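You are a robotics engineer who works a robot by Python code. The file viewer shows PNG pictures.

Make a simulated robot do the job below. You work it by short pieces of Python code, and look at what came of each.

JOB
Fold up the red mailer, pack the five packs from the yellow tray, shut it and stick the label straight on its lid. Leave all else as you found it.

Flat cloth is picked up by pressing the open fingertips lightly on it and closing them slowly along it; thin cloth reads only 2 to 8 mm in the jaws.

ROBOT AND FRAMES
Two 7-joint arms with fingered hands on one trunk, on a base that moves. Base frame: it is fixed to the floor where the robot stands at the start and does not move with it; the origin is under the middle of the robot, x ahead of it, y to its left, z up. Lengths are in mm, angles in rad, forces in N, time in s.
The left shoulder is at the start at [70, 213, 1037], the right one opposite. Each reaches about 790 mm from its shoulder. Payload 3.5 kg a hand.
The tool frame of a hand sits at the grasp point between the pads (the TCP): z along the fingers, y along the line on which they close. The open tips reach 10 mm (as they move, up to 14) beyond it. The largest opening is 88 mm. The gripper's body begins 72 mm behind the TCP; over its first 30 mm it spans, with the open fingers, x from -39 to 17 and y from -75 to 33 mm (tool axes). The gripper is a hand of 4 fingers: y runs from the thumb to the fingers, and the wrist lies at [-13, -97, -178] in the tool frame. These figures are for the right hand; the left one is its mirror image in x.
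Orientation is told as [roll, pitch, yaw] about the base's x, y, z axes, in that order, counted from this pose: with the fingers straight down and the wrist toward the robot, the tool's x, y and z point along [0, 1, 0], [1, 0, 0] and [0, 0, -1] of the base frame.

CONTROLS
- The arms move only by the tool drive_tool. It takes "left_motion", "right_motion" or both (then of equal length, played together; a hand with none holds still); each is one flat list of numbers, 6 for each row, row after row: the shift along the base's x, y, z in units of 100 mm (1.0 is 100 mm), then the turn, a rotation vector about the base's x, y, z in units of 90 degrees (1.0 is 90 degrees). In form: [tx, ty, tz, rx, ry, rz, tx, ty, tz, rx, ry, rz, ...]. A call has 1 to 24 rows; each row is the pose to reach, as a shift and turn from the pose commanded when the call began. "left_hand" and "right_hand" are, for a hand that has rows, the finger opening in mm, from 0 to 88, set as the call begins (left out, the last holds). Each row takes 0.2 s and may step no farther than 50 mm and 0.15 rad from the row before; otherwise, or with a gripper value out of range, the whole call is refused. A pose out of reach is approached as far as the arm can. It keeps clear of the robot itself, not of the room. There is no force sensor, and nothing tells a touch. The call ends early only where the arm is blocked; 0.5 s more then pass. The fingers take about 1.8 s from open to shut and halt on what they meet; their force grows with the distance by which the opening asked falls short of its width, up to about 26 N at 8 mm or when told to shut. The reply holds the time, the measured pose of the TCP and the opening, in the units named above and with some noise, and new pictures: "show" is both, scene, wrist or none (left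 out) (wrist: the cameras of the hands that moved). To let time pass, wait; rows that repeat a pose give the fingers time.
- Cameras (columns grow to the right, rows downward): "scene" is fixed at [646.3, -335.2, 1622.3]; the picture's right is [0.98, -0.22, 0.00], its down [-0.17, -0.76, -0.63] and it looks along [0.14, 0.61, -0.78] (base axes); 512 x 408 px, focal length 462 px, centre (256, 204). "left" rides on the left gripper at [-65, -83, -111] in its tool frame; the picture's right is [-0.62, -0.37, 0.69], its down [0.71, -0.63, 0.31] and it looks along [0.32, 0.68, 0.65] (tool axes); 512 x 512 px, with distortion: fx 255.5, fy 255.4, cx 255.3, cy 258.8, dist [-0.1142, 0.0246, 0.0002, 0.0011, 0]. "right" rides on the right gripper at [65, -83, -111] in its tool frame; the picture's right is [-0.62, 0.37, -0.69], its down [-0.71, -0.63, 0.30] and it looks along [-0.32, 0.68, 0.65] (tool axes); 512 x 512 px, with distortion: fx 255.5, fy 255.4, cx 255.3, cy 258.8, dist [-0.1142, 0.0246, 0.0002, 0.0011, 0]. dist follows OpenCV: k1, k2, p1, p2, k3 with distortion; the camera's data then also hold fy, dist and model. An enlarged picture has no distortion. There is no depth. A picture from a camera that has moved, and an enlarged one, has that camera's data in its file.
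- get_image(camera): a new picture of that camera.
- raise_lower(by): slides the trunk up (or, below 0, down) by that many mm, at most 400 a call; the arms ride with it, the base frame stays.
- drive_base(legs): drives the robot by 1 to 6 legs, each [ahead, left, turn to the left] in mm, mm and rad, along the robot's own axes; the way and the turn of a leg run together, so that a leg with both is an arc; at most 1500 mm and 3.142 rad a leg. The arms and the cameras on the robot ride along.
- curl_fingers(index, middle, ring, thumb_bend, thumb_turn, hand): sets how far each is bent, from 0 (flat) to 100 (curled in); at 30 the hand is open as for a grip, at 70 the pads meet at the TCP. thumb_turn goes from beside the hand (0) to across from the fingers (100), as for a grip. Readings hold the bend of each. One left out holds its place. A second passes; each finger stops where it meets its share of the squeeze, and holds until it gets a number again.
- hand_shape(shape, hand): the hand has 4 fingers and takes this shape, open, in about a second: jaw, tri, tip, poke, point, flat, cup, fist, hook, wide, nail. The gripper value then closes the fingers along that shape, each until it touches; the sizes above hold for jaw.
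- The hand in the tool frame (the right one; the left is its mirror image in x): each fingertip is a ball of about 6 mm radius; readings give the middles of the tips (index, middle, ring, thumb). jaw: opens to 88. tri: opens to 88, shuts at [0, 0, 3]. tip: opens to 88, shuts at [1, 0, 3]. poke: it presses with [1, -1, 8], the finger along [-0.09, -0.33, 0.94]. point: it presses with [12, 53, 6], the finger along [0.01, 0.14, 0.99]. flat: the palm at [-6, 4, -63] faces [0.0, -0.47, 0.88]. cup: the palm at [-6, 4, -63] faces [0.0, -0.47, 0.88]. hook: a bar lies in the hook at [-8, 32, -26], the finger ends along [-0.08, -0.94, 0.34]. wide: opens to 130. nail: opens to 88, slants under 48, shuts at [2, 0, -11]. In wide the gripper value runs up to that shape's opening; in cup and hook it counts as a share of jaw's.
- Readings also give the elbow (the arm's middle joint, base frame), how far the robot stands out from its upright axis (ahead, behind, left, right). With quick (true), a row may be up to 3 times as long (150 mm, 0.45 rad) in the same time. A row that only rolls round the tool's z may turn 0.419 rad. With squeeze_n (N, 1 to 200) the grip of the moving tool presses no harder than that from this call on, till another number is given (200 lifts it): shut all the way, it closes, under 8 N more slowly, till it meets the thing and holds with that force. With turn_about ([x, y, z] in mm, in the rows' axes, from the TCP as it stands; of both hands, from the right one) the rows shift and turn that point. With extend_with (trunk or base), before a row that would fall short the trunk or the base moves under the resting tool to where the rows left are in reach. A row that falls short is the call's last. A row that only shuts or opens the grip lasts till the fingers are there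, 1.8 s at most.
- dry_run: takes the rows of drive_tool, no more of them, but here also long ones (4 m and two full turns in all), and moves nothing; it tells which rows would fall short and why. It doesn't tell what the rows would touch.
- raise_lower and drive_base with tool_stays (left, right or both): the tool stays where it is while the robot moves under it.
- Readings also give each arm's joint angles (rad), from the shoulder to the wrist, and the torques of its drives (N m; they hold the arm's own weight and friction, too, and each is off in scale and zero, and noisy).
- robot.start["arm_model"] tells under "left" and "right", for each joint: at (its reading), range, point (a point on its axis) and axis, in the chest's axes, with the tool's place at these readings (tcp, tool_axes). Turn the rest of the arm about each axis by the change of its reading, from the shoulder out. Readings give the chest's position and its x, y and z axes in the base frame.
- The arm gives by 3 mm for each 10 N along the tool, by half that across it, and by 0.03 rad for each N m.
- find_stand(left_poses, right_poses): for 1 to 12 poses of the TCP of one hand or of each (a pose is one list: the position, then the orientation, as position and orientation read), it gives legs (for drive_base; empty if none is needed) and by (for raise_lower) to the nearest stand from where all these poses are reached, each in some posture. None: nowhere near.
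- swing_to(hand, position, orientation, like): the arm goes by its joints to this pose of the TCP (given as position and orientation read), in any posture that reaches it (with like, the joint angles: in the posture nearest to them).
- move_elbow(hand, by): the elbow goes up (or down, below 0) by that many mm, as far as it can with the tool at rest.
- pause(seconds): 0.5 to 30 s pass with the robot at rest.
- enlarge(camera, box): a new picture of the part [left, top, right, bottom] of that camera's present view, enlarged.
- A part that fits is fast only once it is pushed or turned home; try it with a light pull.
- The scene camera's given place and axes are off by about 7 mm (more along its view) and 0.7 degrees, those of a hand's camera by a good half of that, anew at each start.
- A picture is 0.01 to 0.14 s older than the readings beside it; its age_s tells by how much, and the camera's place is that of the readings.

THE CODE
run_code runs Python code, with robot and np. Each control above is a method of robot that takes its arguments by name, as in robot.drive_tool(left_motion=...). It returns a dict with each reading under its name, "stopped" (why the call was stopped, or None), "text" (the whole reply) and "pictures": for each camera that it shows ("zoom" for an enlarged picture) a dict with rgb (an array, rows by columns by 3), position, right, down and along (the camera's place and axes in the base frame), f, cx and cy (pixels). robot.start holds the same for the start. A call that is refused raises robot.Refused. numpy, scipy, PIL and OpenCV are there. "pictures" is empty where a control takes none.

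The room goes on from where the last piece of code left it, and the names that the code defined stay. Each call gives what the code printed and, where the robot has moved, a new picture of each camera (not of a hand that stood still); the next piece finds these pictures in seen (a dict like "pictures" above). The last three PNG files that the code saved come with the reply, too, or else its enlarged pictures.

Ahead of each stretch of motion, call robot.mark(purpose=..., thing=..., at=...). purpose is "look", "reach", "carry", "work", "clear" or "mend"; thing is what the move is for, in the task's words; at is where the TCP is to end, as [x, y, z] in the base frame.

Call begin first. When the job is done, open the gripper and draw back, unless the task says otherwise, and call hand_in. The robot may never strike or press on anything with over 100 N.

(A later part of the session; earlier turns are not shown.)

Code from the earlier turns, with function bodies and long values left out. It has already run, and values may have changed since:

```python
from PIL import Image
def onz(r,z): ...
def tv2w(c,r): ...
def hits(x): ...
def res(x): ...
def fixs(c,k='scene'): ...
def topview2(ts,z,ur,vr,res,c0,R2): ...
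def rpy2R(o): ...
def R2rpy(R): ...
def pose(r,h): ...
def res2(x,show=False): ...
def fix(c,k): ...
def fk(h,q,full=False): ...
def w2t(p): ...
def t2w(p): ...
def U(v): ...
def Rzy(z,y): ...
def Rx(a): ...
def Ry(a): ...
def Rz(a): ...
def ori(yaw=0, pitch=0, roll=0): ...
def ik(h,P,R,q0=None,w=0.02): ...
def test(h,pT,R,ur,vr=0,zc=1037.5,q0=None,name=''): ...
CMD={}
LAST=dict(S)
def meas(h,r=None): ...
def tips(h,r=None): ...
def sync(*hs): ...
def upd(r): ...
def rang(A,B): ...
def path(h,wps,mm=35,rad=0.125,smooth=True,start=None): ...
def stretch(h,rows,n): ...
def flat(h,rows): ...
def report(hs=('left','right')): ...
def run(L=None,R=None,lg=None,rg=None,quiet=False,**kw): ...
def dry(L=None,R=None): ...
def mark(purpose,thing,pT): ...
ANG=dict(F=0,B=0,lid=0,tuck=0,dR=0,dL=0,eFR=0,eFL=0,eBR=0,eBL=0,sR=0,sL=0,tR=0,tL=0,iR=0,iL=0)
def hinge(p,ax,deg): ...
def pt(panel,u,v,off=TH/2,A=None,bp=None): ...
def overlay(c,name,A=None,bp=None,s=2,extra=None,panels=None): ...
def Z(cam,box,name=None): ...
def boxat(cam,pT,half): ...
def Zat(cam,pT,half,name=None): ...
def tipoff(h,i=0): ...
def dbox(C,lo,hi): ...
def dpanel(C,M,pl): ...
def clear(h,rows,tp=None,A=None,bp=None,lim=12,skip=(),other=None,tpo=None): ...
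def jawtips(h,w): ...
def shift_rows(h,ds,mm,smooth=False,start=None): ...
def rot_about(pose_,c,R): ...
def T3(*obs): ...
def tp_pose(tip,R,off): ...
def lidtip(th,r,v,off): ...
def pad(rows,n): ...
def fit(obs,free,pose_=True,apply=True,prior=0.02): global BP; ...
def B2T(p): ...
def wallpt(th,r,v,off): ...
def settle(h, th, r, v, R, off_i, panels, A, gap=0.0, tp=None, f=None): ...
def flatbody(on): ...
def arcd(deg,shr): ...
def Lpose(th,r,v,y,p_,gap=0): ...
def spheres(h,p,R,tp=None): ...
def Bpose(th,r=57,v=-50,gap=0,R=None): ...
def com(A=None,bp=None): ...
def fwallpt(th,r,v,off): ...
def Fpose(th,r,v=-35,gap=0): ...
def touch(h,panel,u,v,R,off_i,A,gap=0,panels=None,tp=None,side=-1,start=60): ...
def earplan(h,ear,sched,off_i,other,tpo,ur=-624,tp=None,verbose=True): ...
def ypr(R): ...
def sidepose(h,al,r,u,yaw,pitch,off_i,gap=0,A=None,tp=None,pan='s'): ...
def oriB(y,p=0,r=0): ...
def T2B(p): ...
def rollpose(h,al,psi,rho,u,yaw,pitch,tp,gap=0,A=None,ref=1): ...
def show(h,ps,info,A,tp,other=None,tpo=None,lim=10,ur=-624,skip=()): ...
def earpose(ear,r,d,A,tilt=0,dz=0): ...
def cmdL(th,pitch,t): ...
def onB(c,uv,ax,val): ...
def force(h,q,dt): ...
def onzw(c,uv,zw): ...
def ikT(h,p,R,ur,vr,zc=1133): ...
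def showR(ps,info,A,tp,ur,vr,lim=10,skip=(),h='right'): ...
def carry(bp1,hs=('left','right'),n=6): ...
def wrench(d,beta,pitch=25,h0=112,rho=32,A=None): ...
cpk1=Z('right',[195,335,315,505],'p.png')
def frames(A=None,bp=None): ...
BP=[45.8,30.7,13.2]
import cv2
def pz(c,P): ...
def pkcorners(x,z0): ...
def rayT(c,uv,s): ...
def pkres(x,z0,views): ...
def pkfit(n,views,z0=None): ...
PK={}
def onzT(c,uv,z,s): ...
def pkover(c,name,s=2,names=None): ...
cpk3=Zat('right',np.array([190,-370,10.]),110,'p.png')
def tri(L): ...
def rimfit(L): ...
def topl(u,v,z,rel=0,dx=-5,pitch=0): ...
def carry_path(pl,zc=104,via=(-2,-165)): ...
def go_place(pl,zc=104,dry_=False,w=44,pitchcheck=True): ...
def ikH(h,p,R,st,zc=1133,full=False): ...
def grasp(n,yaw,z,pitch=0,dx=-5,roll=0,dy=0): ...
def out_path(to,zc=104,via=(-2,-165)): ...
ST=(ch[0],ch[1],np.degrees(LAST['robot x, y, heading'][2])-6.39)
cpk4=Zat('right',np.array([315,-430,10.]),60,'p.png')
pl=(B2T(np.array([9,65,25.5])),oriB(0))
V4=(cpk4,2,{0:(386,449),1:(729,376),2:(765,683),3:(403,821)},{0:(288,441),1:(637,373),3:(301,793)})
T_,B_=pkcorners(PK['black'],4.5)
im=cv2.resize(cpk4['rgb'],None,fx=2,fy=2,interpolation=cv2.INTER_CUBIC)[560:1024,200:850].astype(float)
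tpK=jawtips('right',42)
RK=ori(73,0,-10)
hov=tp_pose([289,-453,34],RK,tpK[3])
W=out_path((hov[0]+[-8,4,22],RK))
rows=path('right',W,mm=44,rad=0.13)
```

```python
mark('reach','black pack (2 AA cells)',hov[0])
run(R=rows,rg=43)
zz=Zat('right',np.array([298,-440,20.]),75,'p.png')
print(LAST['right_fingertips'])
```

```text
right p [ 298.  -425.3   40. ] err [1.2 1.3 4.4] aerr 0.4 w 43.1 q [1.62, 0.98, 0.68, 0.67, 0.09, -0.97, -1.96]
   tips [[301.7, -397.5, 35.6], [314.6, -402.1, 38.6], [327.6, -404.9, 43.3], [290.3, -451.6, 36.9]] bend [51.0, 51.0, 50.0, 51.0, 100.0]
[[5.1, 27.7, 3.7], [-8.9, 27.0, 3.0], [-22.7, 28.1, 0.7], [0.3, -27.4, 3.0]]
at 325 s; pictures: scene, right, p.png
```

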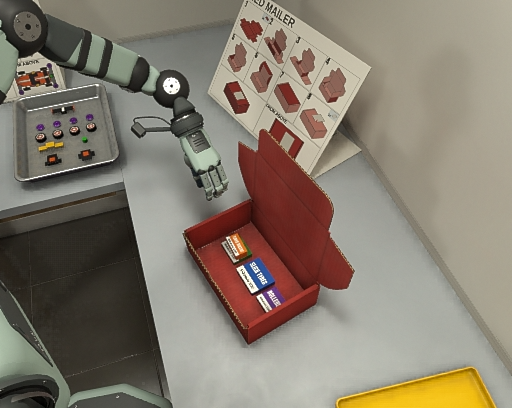

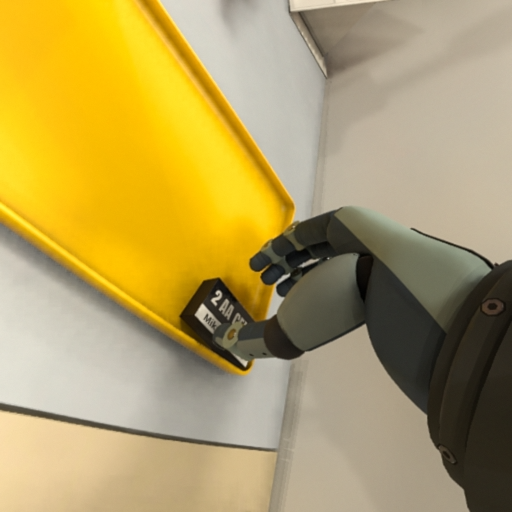

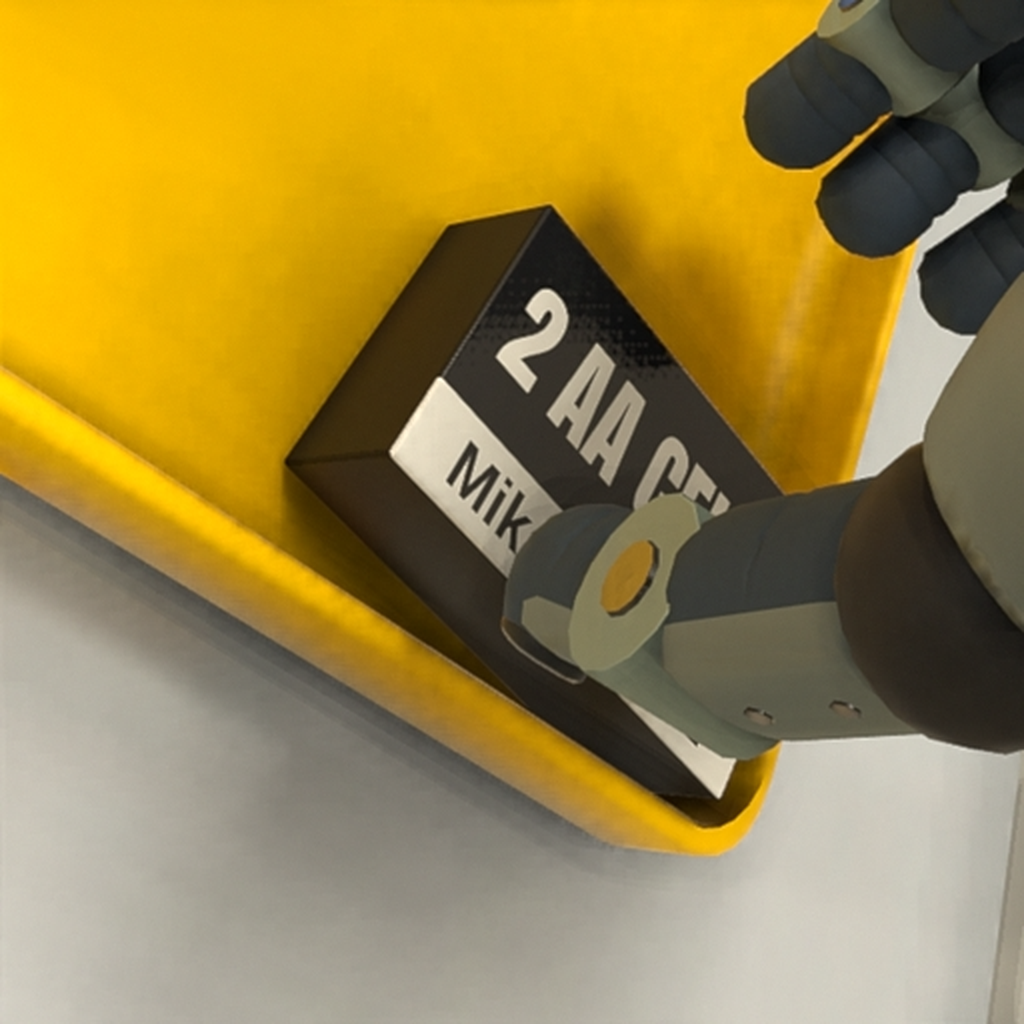

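```python
V5=(zz,2,{0:(551,204),2:(721,799),3:(389,454)},{0:(448,225),3:(284,462)})
x=pkfit('black',[V4,V5]);print(pkcorners(x[:6],x[6])[0].round(1))
x=pkfit('black',[V5],4.5);print(pkcorners(x[:6],4.5)[0].round(1))
for z in (15.5,17.5,19.5): print(z,'inner',[onzT(zz,uv,z,2)[:2].round(1).tolist() for uv in [(100,428),(300,565),(520,706),(660,797)]])
print('thumb',tips('right')[3],pz(zz,[tips('right')[3]])*2)
```

```text
black [ 311.5 -436.    74.8   55.9   31.6   15.4    6.3] rms 0.24
[[ 288.6 -413.4   21.7]
 [ 342.6 -428.    21.7]
 [ 334.3 -458.5   21.7]
 [ 280.4 -443.9   21.7]]
black [ 312.5 -435.4   75.    56.7   32.    15.7] rms 0.03
[[ 289.2 -412.6   20.2]
 [ 344.  -427.2   20.2]
 [ 335.7 -458.1   20.2]
 [ 281.  -443.5   20.2]]
15.5 inner [[257.0, -451.5], [279.4, -454.3], [308.9, -457.1], [331.6, -459.4]]
17.5 inner [[256.0, -452.1], [278.0, -454.8], [307.1, -457.6], [329.4, -459.8]]
19.5 inner [[255.0, -452.7], [276.7, -455.3], [305.3, -458.1], [327.2, -460.3]]
thumb [ 290.3 -451.6   36.9] [[565.2 579.8]]
at 325 s; pictures: none, as the robot has not moved
```

```python
p0,R0_=CMD['right'];t0=tips('right')[3]
def thto(u,v,z): return (p0+np.array([u,v,z])-t0,R0_)
rows=[thto(289,-451.9,29),thto(288.6,-451.9,22.5),thto(289,-450.3,19),thto(289.6,-448,16),thto(290.2,-446.3,13)]
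mark('reach','black pack (2 AA cells)',rows[-1][0])
run(R=rows)
zz=Zat('right',np.array([298,-440,20.]),75,'p.png')
```

```text
right p [ 297.4 -419.9   14.7] err [0.8 1.3 3. ] aerr 0.4 w 43.5 q [1.51, 0.95, 0.74, 0.61, 0.04, -0.96, -1.94]
   tips [[301.1, -392.1, 10.3], [314.0, -396.7, 13.3], [327.0, -399.5, 18.0], [289.9, -448.0, 11.6]] bend [51.0, 51.0, 50.0, 51.0, 100.0]
at 326 s; pictures: scene, right, p.png
```

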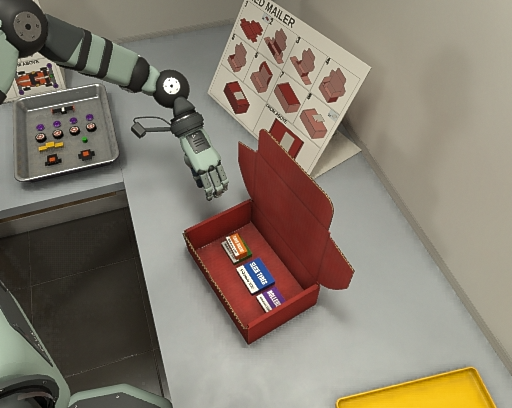

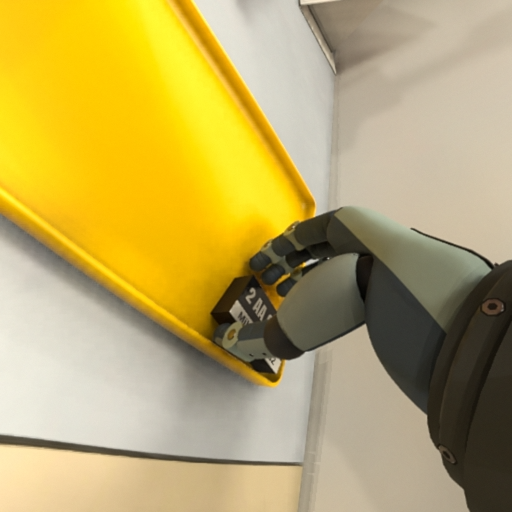

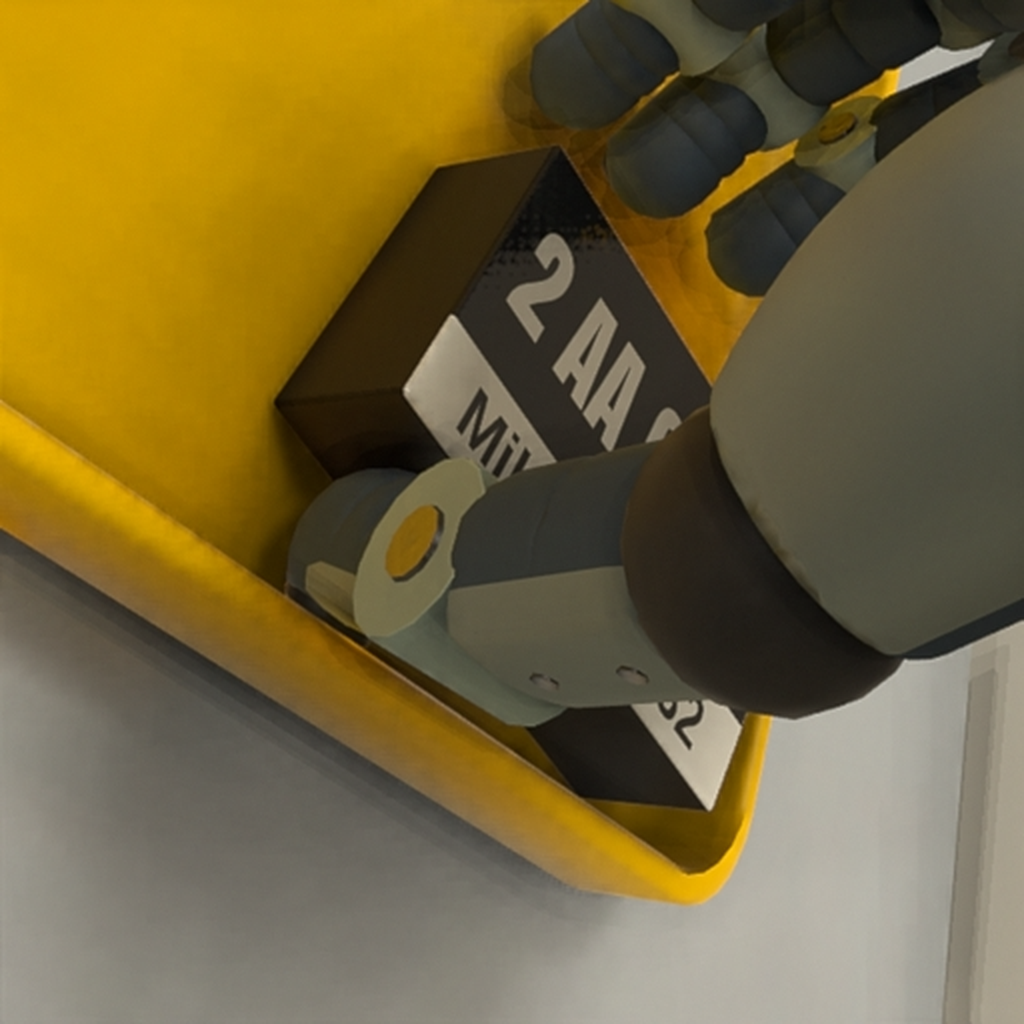

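```python
run(R=[CMD['right']],rg=0,squeeze_n=16)
zz=Zat('right',np.array([298,-435,20.]),85,'p.png')
```

```text
right p [ 297.5 -420.1   14.7] err [0.8 1.2 3. ] aerr 0.5 w 26.7 q [1.51, 0.95, 0.74, 0.61, 0.04, -0.96, -1.94]
   tips [[298.8, -400.0, 11.2], [312.0, -406.3, 13.1], [323.4, -410.5, 17.7], [290.8, -438.8, 12.4]] bend [58.0, 59.0, 61.0, 57.0, 100.0]
at 328 s; pictures: scene, right, p.png
```

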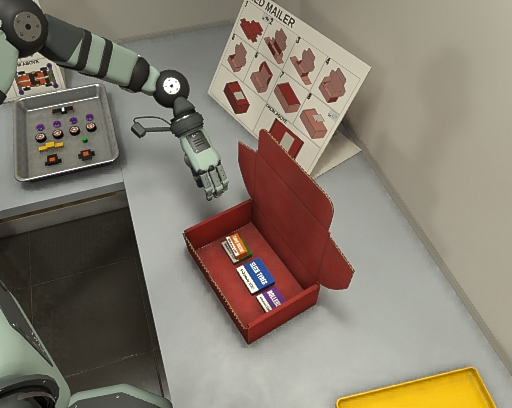

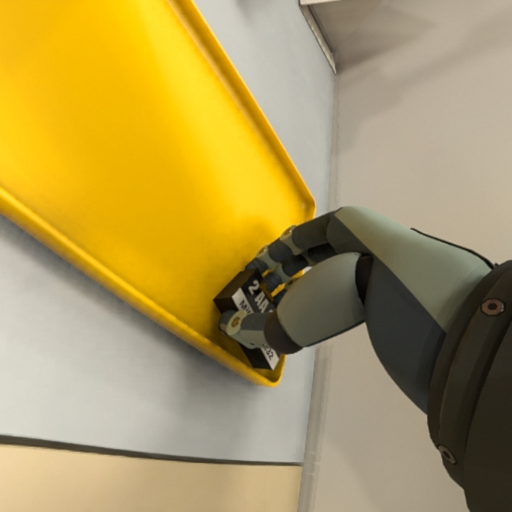

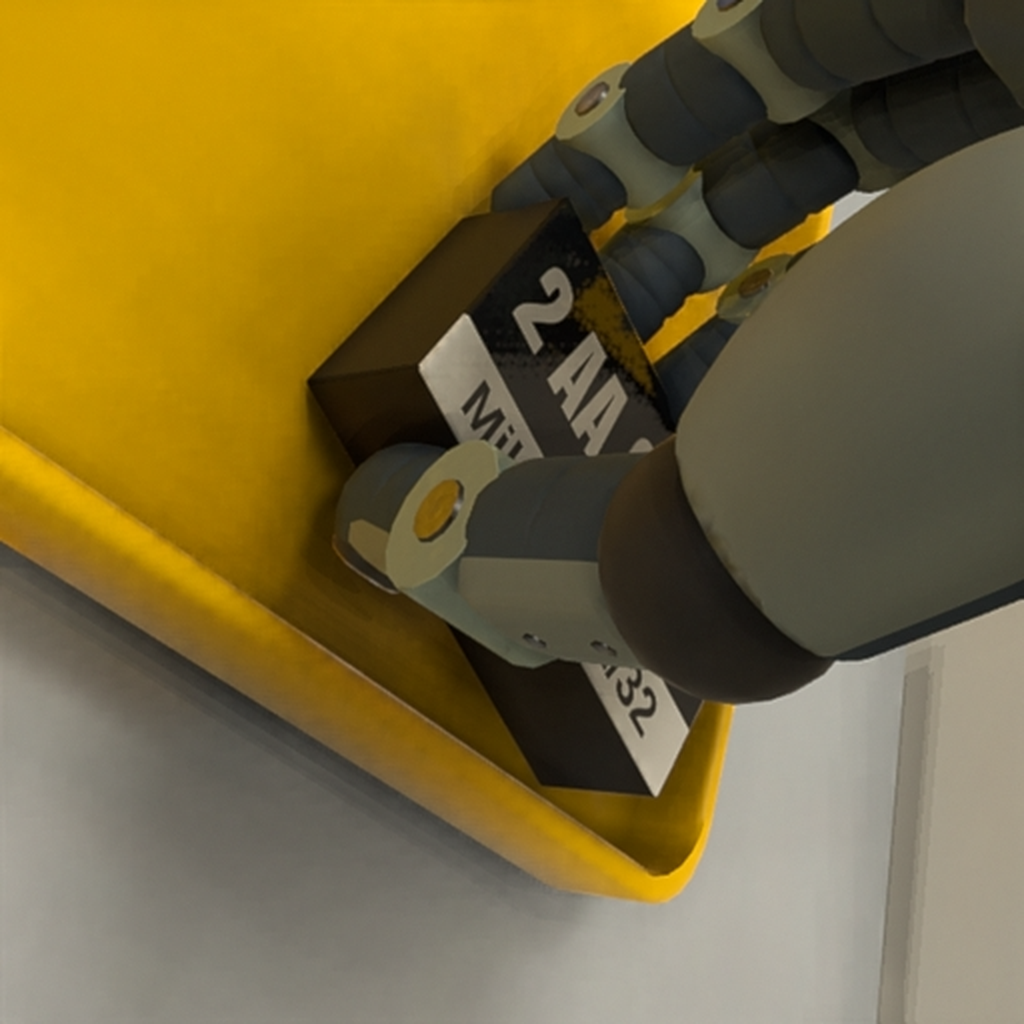

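```python
x=pkfit('black',[(zz,2,{0:(567,197),2:(655,796),3:(418,367)},{0:(462,218),3:(307,382),2:(541,785)})],4.5)
p,R=meas('right')
cpk=np.array([x[0],x[1],4.5]);dyaw=(BP[2]+0-x[2])
# place: pack bottom centre on the blue pack's top
tgt=B2T(np.array([10,-14,14.9]));Rr=Rz(dyaw)
pl=(tgt+Rr@(p-cpk)+[-0.7,-1.5,-3.3],Rr@CMD['right'][1]);print(T2B(pl[0]),dyaw,ikH('right',*pl,ST,1130))
p0,R0_=CMD['right']
W=carry_path(pl,zc=110);W[0]=(p0+[-5,4,28],R0_)
rows=path('right',W,mm=40,rad=0.12);rows+=path('right',[pl],mm=13,start=rows[-1])
clear('right',path('right',W+[pl],mm=10)[3:],tp=jawtips('right',32),lim=25,other=CMD['left'],skip=('base','table'))
mark('carry','black pack (2 AA cells)',pl[0])
run(R=rows[:-1])
zz=Zat('right',pl[0],130,'p.png')
```

```text
black [ 312.3 -428.3   63.    56.    31.7   15.4] rms 0.03
[ 9.6  1.6 21.8] -49.833570196166434 0/0.22
right 59 rows; near: {'tray': (15.3, 'i1', 0), 'sR': (24.5, 'i1', 39), 'tR': (24.2, 'i1', 40), 'iR': (24.2, 'i1', 40)}
right p [56.7 38.2 37.3] err [1.9 3.7 2.5] aerr 0.5 w 24.6 q [1.88, -0.1, 0.89, 1.69, 1.09, 0.38, 0.13]
   tips [[72.5, 49.9, 33.7], [76.6, 36.0, 35.7], [78.8, 23.9, 41.3], [37.7, 30.9, 34.0]] bend [58.0, 60.0, 62.0, 58.0, 100.0]
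at 332 s; pictures: scene, right, p.png
```

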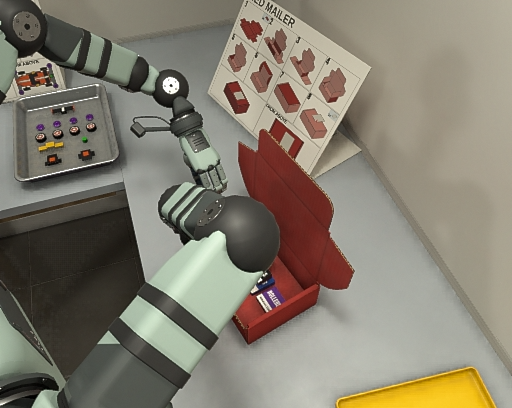

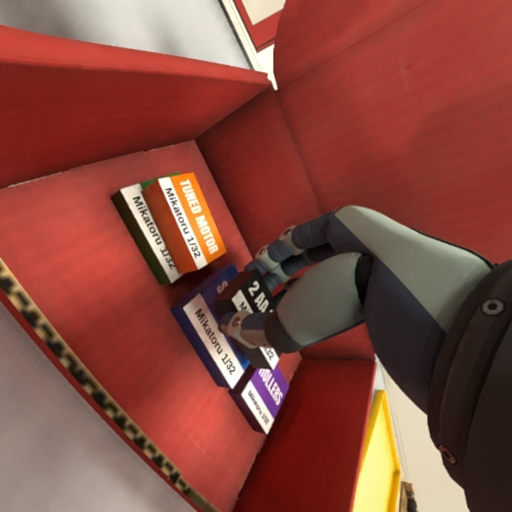

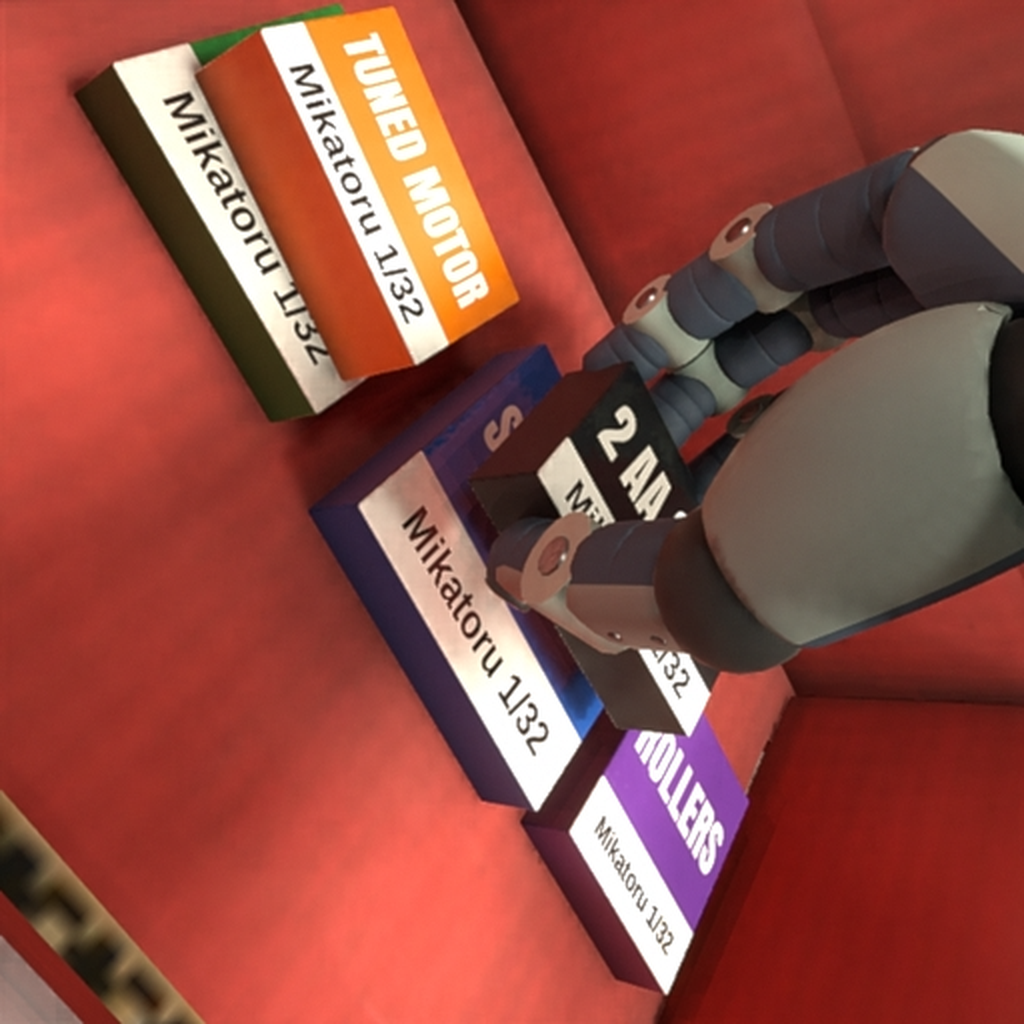

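```python
pl=(pl[0]+[-1,-1.5,0.5],pl[1])
run(R=path('right',[pl],mm=7),quiet=True)
mark('clear','black pack (2 AA cells)',pl[0])
run(R=[pl],rg=42,squeeze_n=200)
zz=Zat('right',pl[0],130,'p.png')
print([T2B(onzT(zz,uv,14.6,2))[:2].round().tolist() for uv in [(670,995),(748,798)]])
c1=fix(robot.get_image(camera='scene')['pictures']['scene'],'scene') ; overlay(c1,'s.png')
```

```text
right p [54.8 35.4 24.1] err [1.  2.4 1.8] aerr 0.7 w 42.8 q [1.86, -0.1, 0.87, 1.68, 1.08, 0.41, 0.13]
   tips [[78.7, 51.0, 20.2], [81.8, 37.1, 22.3], [89.2, 25.8, 27.8], [30.0, 23.0, 21.4]] bend [50.0, 52.0, 51.0, 51.0, 100.0]
[[-13.0, -101.0], [33.0, -102.0]]
at 335 s; pictures: scene, right, p.png, s.png
```

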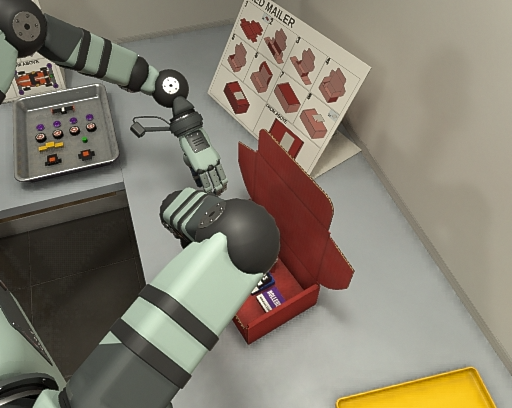

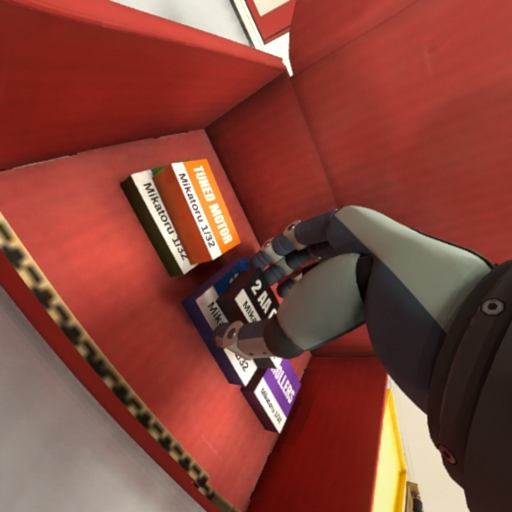

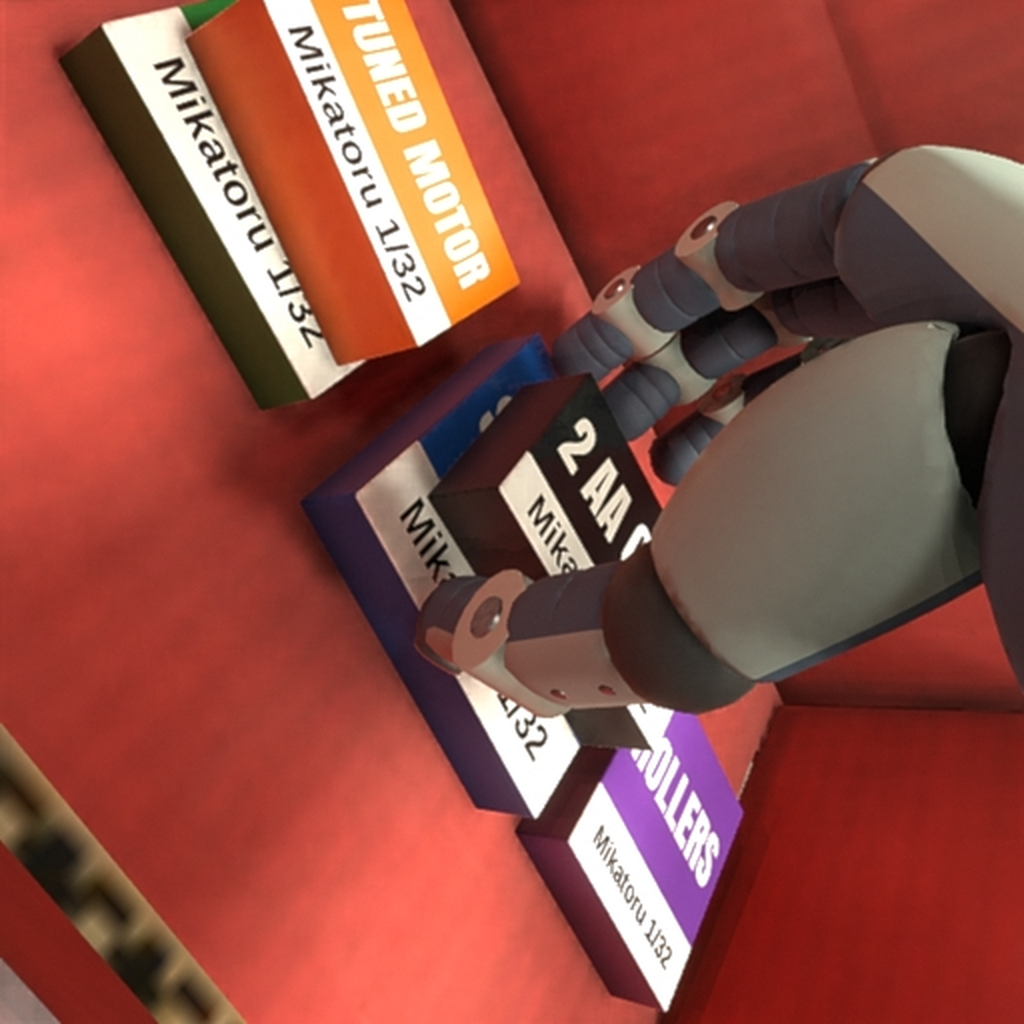

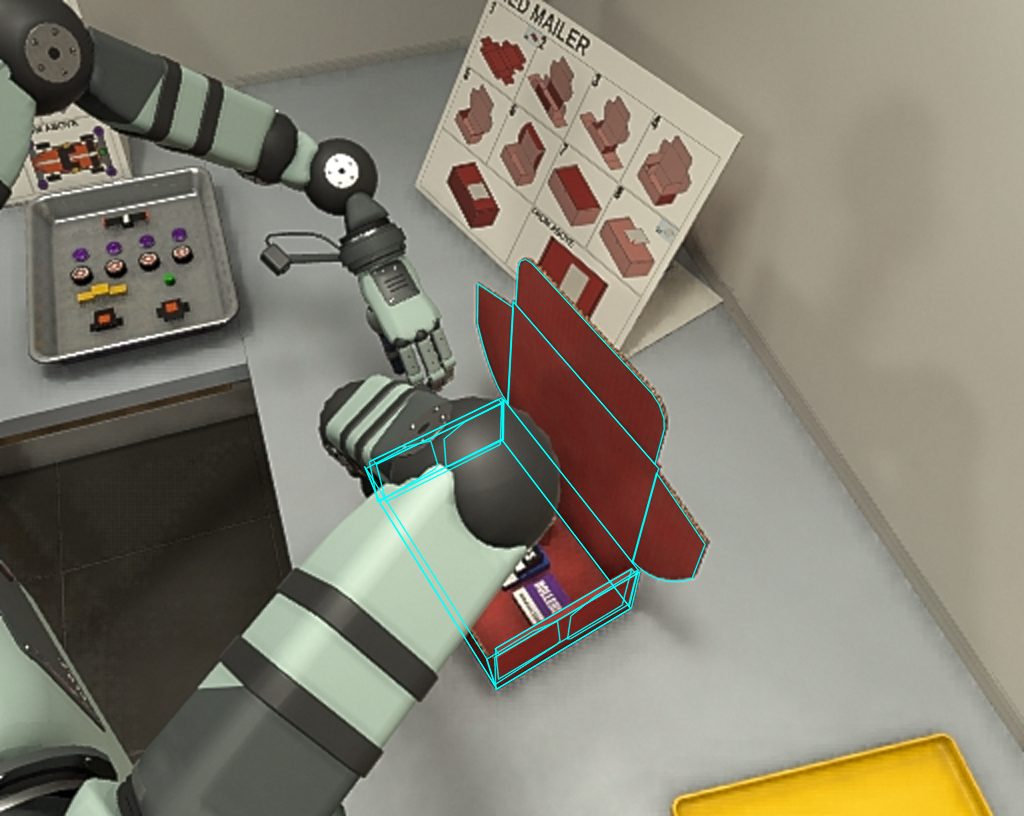

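```python
ANG.update(lid=-1.5,dR=-3,dL=0,tuck=0,B=89)
def lidA(lam,t=None,d=None):
    A={'lid':lam+90-ANG['B']}
    if t is not None: A['tuck']=t
    if d is not None: A['dR']=A['dL']=d
    return A
def tuckpose(lam,t,pitch,rho=48,v=-25):
    A=lidA(lam,t);return (pt('tuck',298.7+rho,v,off=0,A=A),oriB(0,pitch)),A
tp0=jawtips('right',2)
S1=[(-2.5,0,22),(4,12,42),(0,35,52),(-6,62,60),(-12,92,66)]
for l,t,pi in S1:
    ps,A=tuckpose(l,t,pi);print(l,t,pi,T2B(ps[0]).round(),ikH('right',*ps,ST,1130),end=' ');clear('right',[ps],tp=tp0,A=A,lim=25,other=CMD['left'])
# dust flap sweep
def flappose(h,lam,d,pitch,yaw=40,h0=95,w=60,t=50,rho=50,gap=0):
    s=1 if h=='left' else -1;n='dL' if s>0 else 'dR';tp=jawtips(h,w);A=lidA(lam,t,d);R=oriB(-s*yaw,pitch)
    ps,info=touch(h,n,149.7+h0,s*(109+rho),R,tp[0],A,gap=gap,panels=[n],tp=tp,start=35)
    return ps,info,A,tp
for l,d,pi,rho in [(0,0,55,58),(3,20,55,55),(5,45,55,52),(5,70,55,50),(5,93,55,50),(30,93,48,50),(55,93,42,50)]:
    P={}
    for h in ('right','left'):
        ps,info,A,tp=flappose(h,l,d,pi,rho=rho);P[h]=ps
        print(h[0],l,d,info,T2B(ps[0]+ps[1]@tp[0]).round(),ikH(h,*ps,ST,1130),end=' ');clear(h,[ps],tp=tp,A=A,lim=12,skip=('dL','dR'))
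```

```text
-2.5 0 22 [ 86. -25. 271.] 0/0.33 right 1 rows; near: {'tuck': (-5.1, 'r0.8', 0)}
4 12 42 [ 54. -25. 269.] 0/0.09 right 1 rows; near: {'tuck': (-5.6, 'r0.8', 0)}
0 35 52 [ 50. -25. 263.] 6/0.00 right 1 rows; near: {'tuck': (-3.0, 'r0.8', 0)}
-6 62 60 [ 54. -25. 249.] 19/0.00 right 1 rows; near: {'tuck': (-0.2, 'r1', 0)}
-12 92 66 [ 61. -25. 228.] 29/0.00 right 1 rows; near: {'tuck': (-1.1, 'm1', 0)}
r 0 0 (22.5, 'dR', 'i0.6') [ 100. -167.  169.] 0/0.41 right 1 rows; near: {}
l 0 0 (22.5, 'dL', 'i0.6') [100. 167. 169.] 0/0.34 left 1 rows; near: {}
r 3 20 (15.0, 'dR', 'i0.8') [  68. -166.  169.] 0/0.38 right 1 rows; near: {}
l 3 20 (15.0, 'dL', 'i0.8') [ 68. 166. 169.] 0/0.39 left 1 rows; near: {}
r 5 45 (10.0, 'dR', 'i0.8') [  40. -153.  166.] 0/0.35 right 1 rows; near: {}
l 5 45 (10.0, 'dL', 'i0.8') [ 40. 153. 166.] 0/0.39 left 1 rows; near: {}
r 5 70 (7.0, 'dR', 'i1') [  25. -133.  165.] 0/0.32 right 1 rows; near: {}
l 5 70 (7.0, 'dL', 'i1') [ 25. 133. 165.] 0/0.39 left 1 rows; near: {}
r 5 93 (7.0, 'dR', 'i1') [  19. -113.  165.] 0/0.31 right 1 rows; near: {}
l 5 93 (7.0, 'dL', 'i1') [ 19. 113. 165.] 0/0.39 left 1 rows; near: {}
r 30 93 (7.0, 'dR', 'i1') [ -13. -113.  131.] 0/0.22 right 1 rows; near: {}
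l 30 93 (7.0, 'dL', 'i1') [-13. 113. 131.] 0/0.42 left 1 rows; near: {}
r 55 93 (7.0, 'dR', 'i1') [ -29. -113.   88.] 0/0.25 right 1 rows; near: {'eFR': (9.5, 'i1', 0), 'sR': (5.9, 'm1', 0), 'tR': (5.9, 'i1', 0), 'iR': (5.9, 'i1', 0)}
l 55 93 (7.0, 'dL', 'i1') [-29. 113.  88.] 0/0.43 left 1 rows; near: {'eFL': (9.8, 'i1', 0), 'sL': (5.9, 'm1', 0), 'tL': (5.9, 'm1', 0), 'iL': (6.1, 'i1', 0)}
at 335 s; pictures: none, as the robot has not moved
```

```python
KEY=[]
for l,t,pi in [(-2.5,0,22),(0,35,52),(-12,92,66)]: KEY.append(('right','S1',tuckpose(l,t,pi,v=-45)[0]))
for l,d,pi,rho in [(0,0,55,58),(5,93,55,50),(55,93,42,50)]:
    for h in ('right','left'): KEY.append((h,'S2',flappose(h,l,d,pi,rho=rho)[0]))
KEY.append(('left','back',(B2T(np.array([92,45,58.])),oriB(-80,30))))
KEY.append(('right','S4',(B2T(np.array([-45,-10,185.])),oriB(0,25))));KEY.append(('right','S4',(B2T(np.array([-45,-10,85.])),oriB(0,10))))
LAB=[('right','pick',(np.array([-97,-415,79.]),ori(-12,58))),('right','pre',(np.array([-135,-407,92.]),ori(-12,58))),('right','place',(B2T(np.array([-45,-20,90.])),oriB(0,50))),('right','press',(B2T(np.array([50,-20,84.])),oriB(0,20)))]
def score(st,keys):
    out=[]
    for h,n,ps in keys:
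        q,e,a,m=ikH(h,*ps,st,1130,True);out.append(m if e<1 else -e/100)
    return np.array(out)
import time;t0=time.time()
for st in [(-412,-136,22),(-480,-100,13),(-540,-100,10),(-540,-40,5),(-580,-100,10),(-560,-160,15),(-520,-100,20),(-560,-40,-5)]:
    print(st,score(st,KEY).round(2).tolist(),score(st,LAB).round(2).tolist())
print(time.time()-t0)
```

```text
(-412, -136, 22) [0.37, -0.06, -0.28, 0.36, 0.35, 0.31, 0.39, 0.25, 0.43, 0.65, 0.01, 0.13] [-0.94, -1.25, -0.13, 0.22]
(-480, -100, 13) [0.32, 0.17, 0.34, 0.43, 0.34, 0.41, 0.37, 0.45, 0.41, 0.48, 0.18, 0.26] [-0.38, -0.64, 0.16, 0.28]
(-540, -100, 10) [0.24, 0.27, 0.34, 0.44, 0.34, 0.39, 0.31, 0.42, 0.42, -0.16, 0.27, 0.25] [-0.19, -0.29, 0.39, 0.25]
(-540, -40, 5) [0.31, 0.33, 0.35, 0.49, 0.34, 0.43, 0.35, 0.49, 0.38, -0.02, 0.33, 0.3] [-0.12, -0.22, 0.42, 0.27]
(-580, -100, 10) [0.23, 0.28, 0.3, 0.46, 0.36, 0.43, 0.37, 0.48, 0.37, -0.37, 0.28, 0.27] [-0.08, -0.18, 0.37, 0.23]
(-560, -160, 15) [0.2, 0.27, 0.29, 0.44, 0.47, 0.43, 0.33, 0.43, 0.42, -0.43, 0.23, 0.22] [-0.21, -0.3, 0.0, 0.17]
(-520, -100, 20) [0.38, 0.3, 0.39, 0.42, 0.38, 0.41, 0.39, 0.46, 0.43, -0.26, 0.3, 0.32] [-0.32, -0.49, 0.21, 0.34]
(-560, -40, -5) [0.14, 0.25, 0.22, -0.07, 0.36, 0.44, 0.34, 0.42, 0.38, 0.44, 0.24, 0.21] [0.05, -0.07, 0.22, 0.17]
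44.475642919540405
at 335 s; pictures: none, as the robot has not moved
```

```python
K2=[KEY[0],KEY[2],KEY[3],KEY[4],KEY[9],KEY[10]]
L2=[('right','pick',(np.array([-97,-415,79.]),ori(-12,55))),('right','pre',(np.array([-128,-408,92.]),ori(-12,55))),LAB[2],LAB[3]]
for st in [(-550,0,-3),(-550,20,-8),(-540,40,-5),(-530,20,-10),(-540,-10,-10),(-520,60,-10)]:
    print(st,score(st,K2).round(2).tolist(),score(st,L2).round(2).tolist())
```

```text
(-550, 0, -3) [0.26, 0.23, 0.23, 0.37, 0.5, 0.35] [0.07, -0.03, 0.25, 0.25]
(-550, 20, -8) [0.22, 0.21, -0.11, 0.36, 0.53, 0.33] [0.15, 0.04, 0.18, 0.23]
(-540, 40, -5) [0.32, 0.21, -0.02, 0.36, 0.47, 0.39] [0.09, -0.01, 0.19, 0.28]
(-530, 20, -10) [0.22, 0.18, -0.04, 0.36, 0.5, 0.33] [0.11, 0.0, 0.13, 0.23]
(-540, -10, -10) [0.16, 0.2, -0.08, 0.39, 0.54, 0.27] [0.12, 0.01, 0.16, 0.18]
(-520, 60, -10) [0.3, 0.18, -0.04, 0.34, 0.5, 0.38] [0.1, 0.13, 0.08, 0.28]
at 335 s; pictures: none, as the robot has not moved
```

```python
st=(-555,-10,-2)
print(score(st,KEY).round(2).tolist())
for zc in (1130,1190,1250):
    print(zc,[ikH(h,*ps,st,zc) for h,n,ps in L2],[ikH('right',np.array([-128,-408,92.]),ori(y,pi),st,zc) for y,pi in [(0,55),(-12,45),(10,55)]])
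print(ikH('left',*CMD['left'],st,1130),ikH('right',*CMD['right'],st,1130))
```

```text
[0.26, 0.29, 0.24, 0.23, 0.37, 0.39, 0.29, 0.43, 0.36, 0.42, 0.32, 0.3]
1130 ['0/0.07', '3/0.00', '0/0.27', '0/0.25'] ['0/0.47', '0/0.14', '0/0.55']
1190 ['0/0.08', '3/0.00', '0/0.19', '0/0.23'] ['11/0.00', '0/0.14', '0/0.13']
1250 ['0/0.12', '0/0.01', '0/0.16', '0/0.20'] ['6/0.00', '0/0.17', '0/0.15']
0/0.59 0/0.15
at 335 s; pictures: none, as the robot has not moved
```

```python
ps1,A=tuckpose(-2.5,0,22,v=-35)
pre=(ps1[0]-ps1[1][:,2]*42,ps1[1]);print(T2B(pre[0]))
p0,R0_=CMD['right']
W=[(p0+[0,0,40],R0_),(B2T(np.array([0,-10,170.])),oriB(6,6,-5)),(B2T(np.array([12,-25,285.])),oriB(2,16)),(B2T(np.array([45,-33,318.])),oriB(0,21)),pre]
clear('right',path('right',W,mm=8)[3:],tp=jawtips('right',40),lim=20,other=CMD['left'],skip=('base','table'))
psL,info,A,tp=flappose('left',0,0,55,rho=58);waitL=(B2T(T2B(psL[0])+[-22,36,0]),psL[1])
WL=[waitL];clear('left',path('left',WL,mm=8),tp=tp,lim=30)
rowsR=path('right',W,mm=42,rad=0.13);rowsL=path('left',WL,mm=25,rad=0.12);print(len(rowsR),len(rowsL),ikH('right',*pre,ST,1130),ikH('left',*waitL,ST,1130),ikH('left',*waitL,st,1130),ikH('right',*pre,st,1130))
```

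```text
[ 70.6 -35.  310. ]
right 40 rows; near: {}
left 13 rows; near: {'dL': (7.5, 'r1', 7)}
9 10 0/0.28 0/0.38 0/0.37 0/0.25
at 335 s; pictures: none, as the robot has not moved
```

```python
pL,RL=CMD['left']
WL=[(B2T(np.array([10,195,140.])),oriB(-66,30)),waitL];clear('left',path('left',WL,mm=8),tp=tp,lim=30)
rowsL=path('left',WL,mm=25,rad=0.12)
mark('reach','red mailer: tuck flap of the lid',ps1[0])
run(R=rowsR,L=rowsL,rg=42,lg=60)
r=upd(robot.drive_base(legs=[[-120,150,float(np.radians(-23.9))]],tool_stays='both'));print(r['stopped']);report()
ch=w2t(np.array(LAST['chest position']));ST=(ch[0],ch[1],np.degrees(LAST['robot x, y, heading'][2])-6.39);print(ST,ch)
c1=fix(robot.get_image(camera='scene')['pictures']['scene'],'scene') ; overlay(c1,'s.png')
cr1=fix(robot.get_image(camera='right')['pictures']['right'],'right'); overlay(cr1,'r.png')
cl1=fix(robot.get_image(camera='left')['pictures']['left'],'left'); overlay(cl1,'l.png')
```

```text
left 14 rows; near: {'dL': (22.2, 'i1', 12)}
left p [ 55.8 262.3 141.8] err [-1.9  1.4  0.6] aerr 0.1 w 58.2 q [1.68, 0.83, 0.44, 1.46, -1.1, -0.16, -1.4]
   tips [[74.6, 247.5, 169.2], [80.6, 260.8, 169.6], [85.4, 273.1, 171.2], [39.1, 270.7, 111.1]] bend [43.0, 43.0, 43.0, 44.0, 99.0]
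right p [124.1  15.2 312.5] err [1.5 2.4 2.5] aerr 0.7 w 42.6 q [2.5, 0.14, 0.99, 1.89, 1.16, 0.25, 0.24]
   tips [[148.6, 26.0, 319.6], [150.2, 12.4, 319.1], [154.4, -1.0, 322.8], [100.4, 8.5, 299.3]] bend [51.0, 52.0, 51.0, 51.0, 100.0]
None
left p [ 51.9 268.5 141.4] err [-5.7  7.6  0.2] aerr 0.8 w 58.2 q [1.73, 0.98, 0.41, 1.57, -1.05, 0.15, -1.49]
   tips [[71.0, 254.0, 168.8], [76.7, 267.3, 169.2], [81.4, 279.8, 170.9], [35.2, 276.6, 110.6]] bend [43.0, 43.0, 43.0, 44.0, 99.0]
right p [122.7  20.2 312.5] err [0.2 7.5 2.5] aerr 1.0 w 42.6 q [2.22, -0.02, 0.92, 1.18, 0.63, 0.05, -0.45]
   tips [[147.2, 31.3, 319.5], [148.9, 17.7, 319.0], [153.3, 4.3, 322.7], [99.1, 13.4, 299.5]] bend [51.0, 52.0, 51.0, 51.0, 100.0]
(np.float64(-555.6401554094039), np.float64(-11.616801625333752), np.float64(-0.8896051667440963)) [-555.6  -11.6  348.6]
at 343 s; pictures: scene, right, left, s.png, r.png, l.png
```

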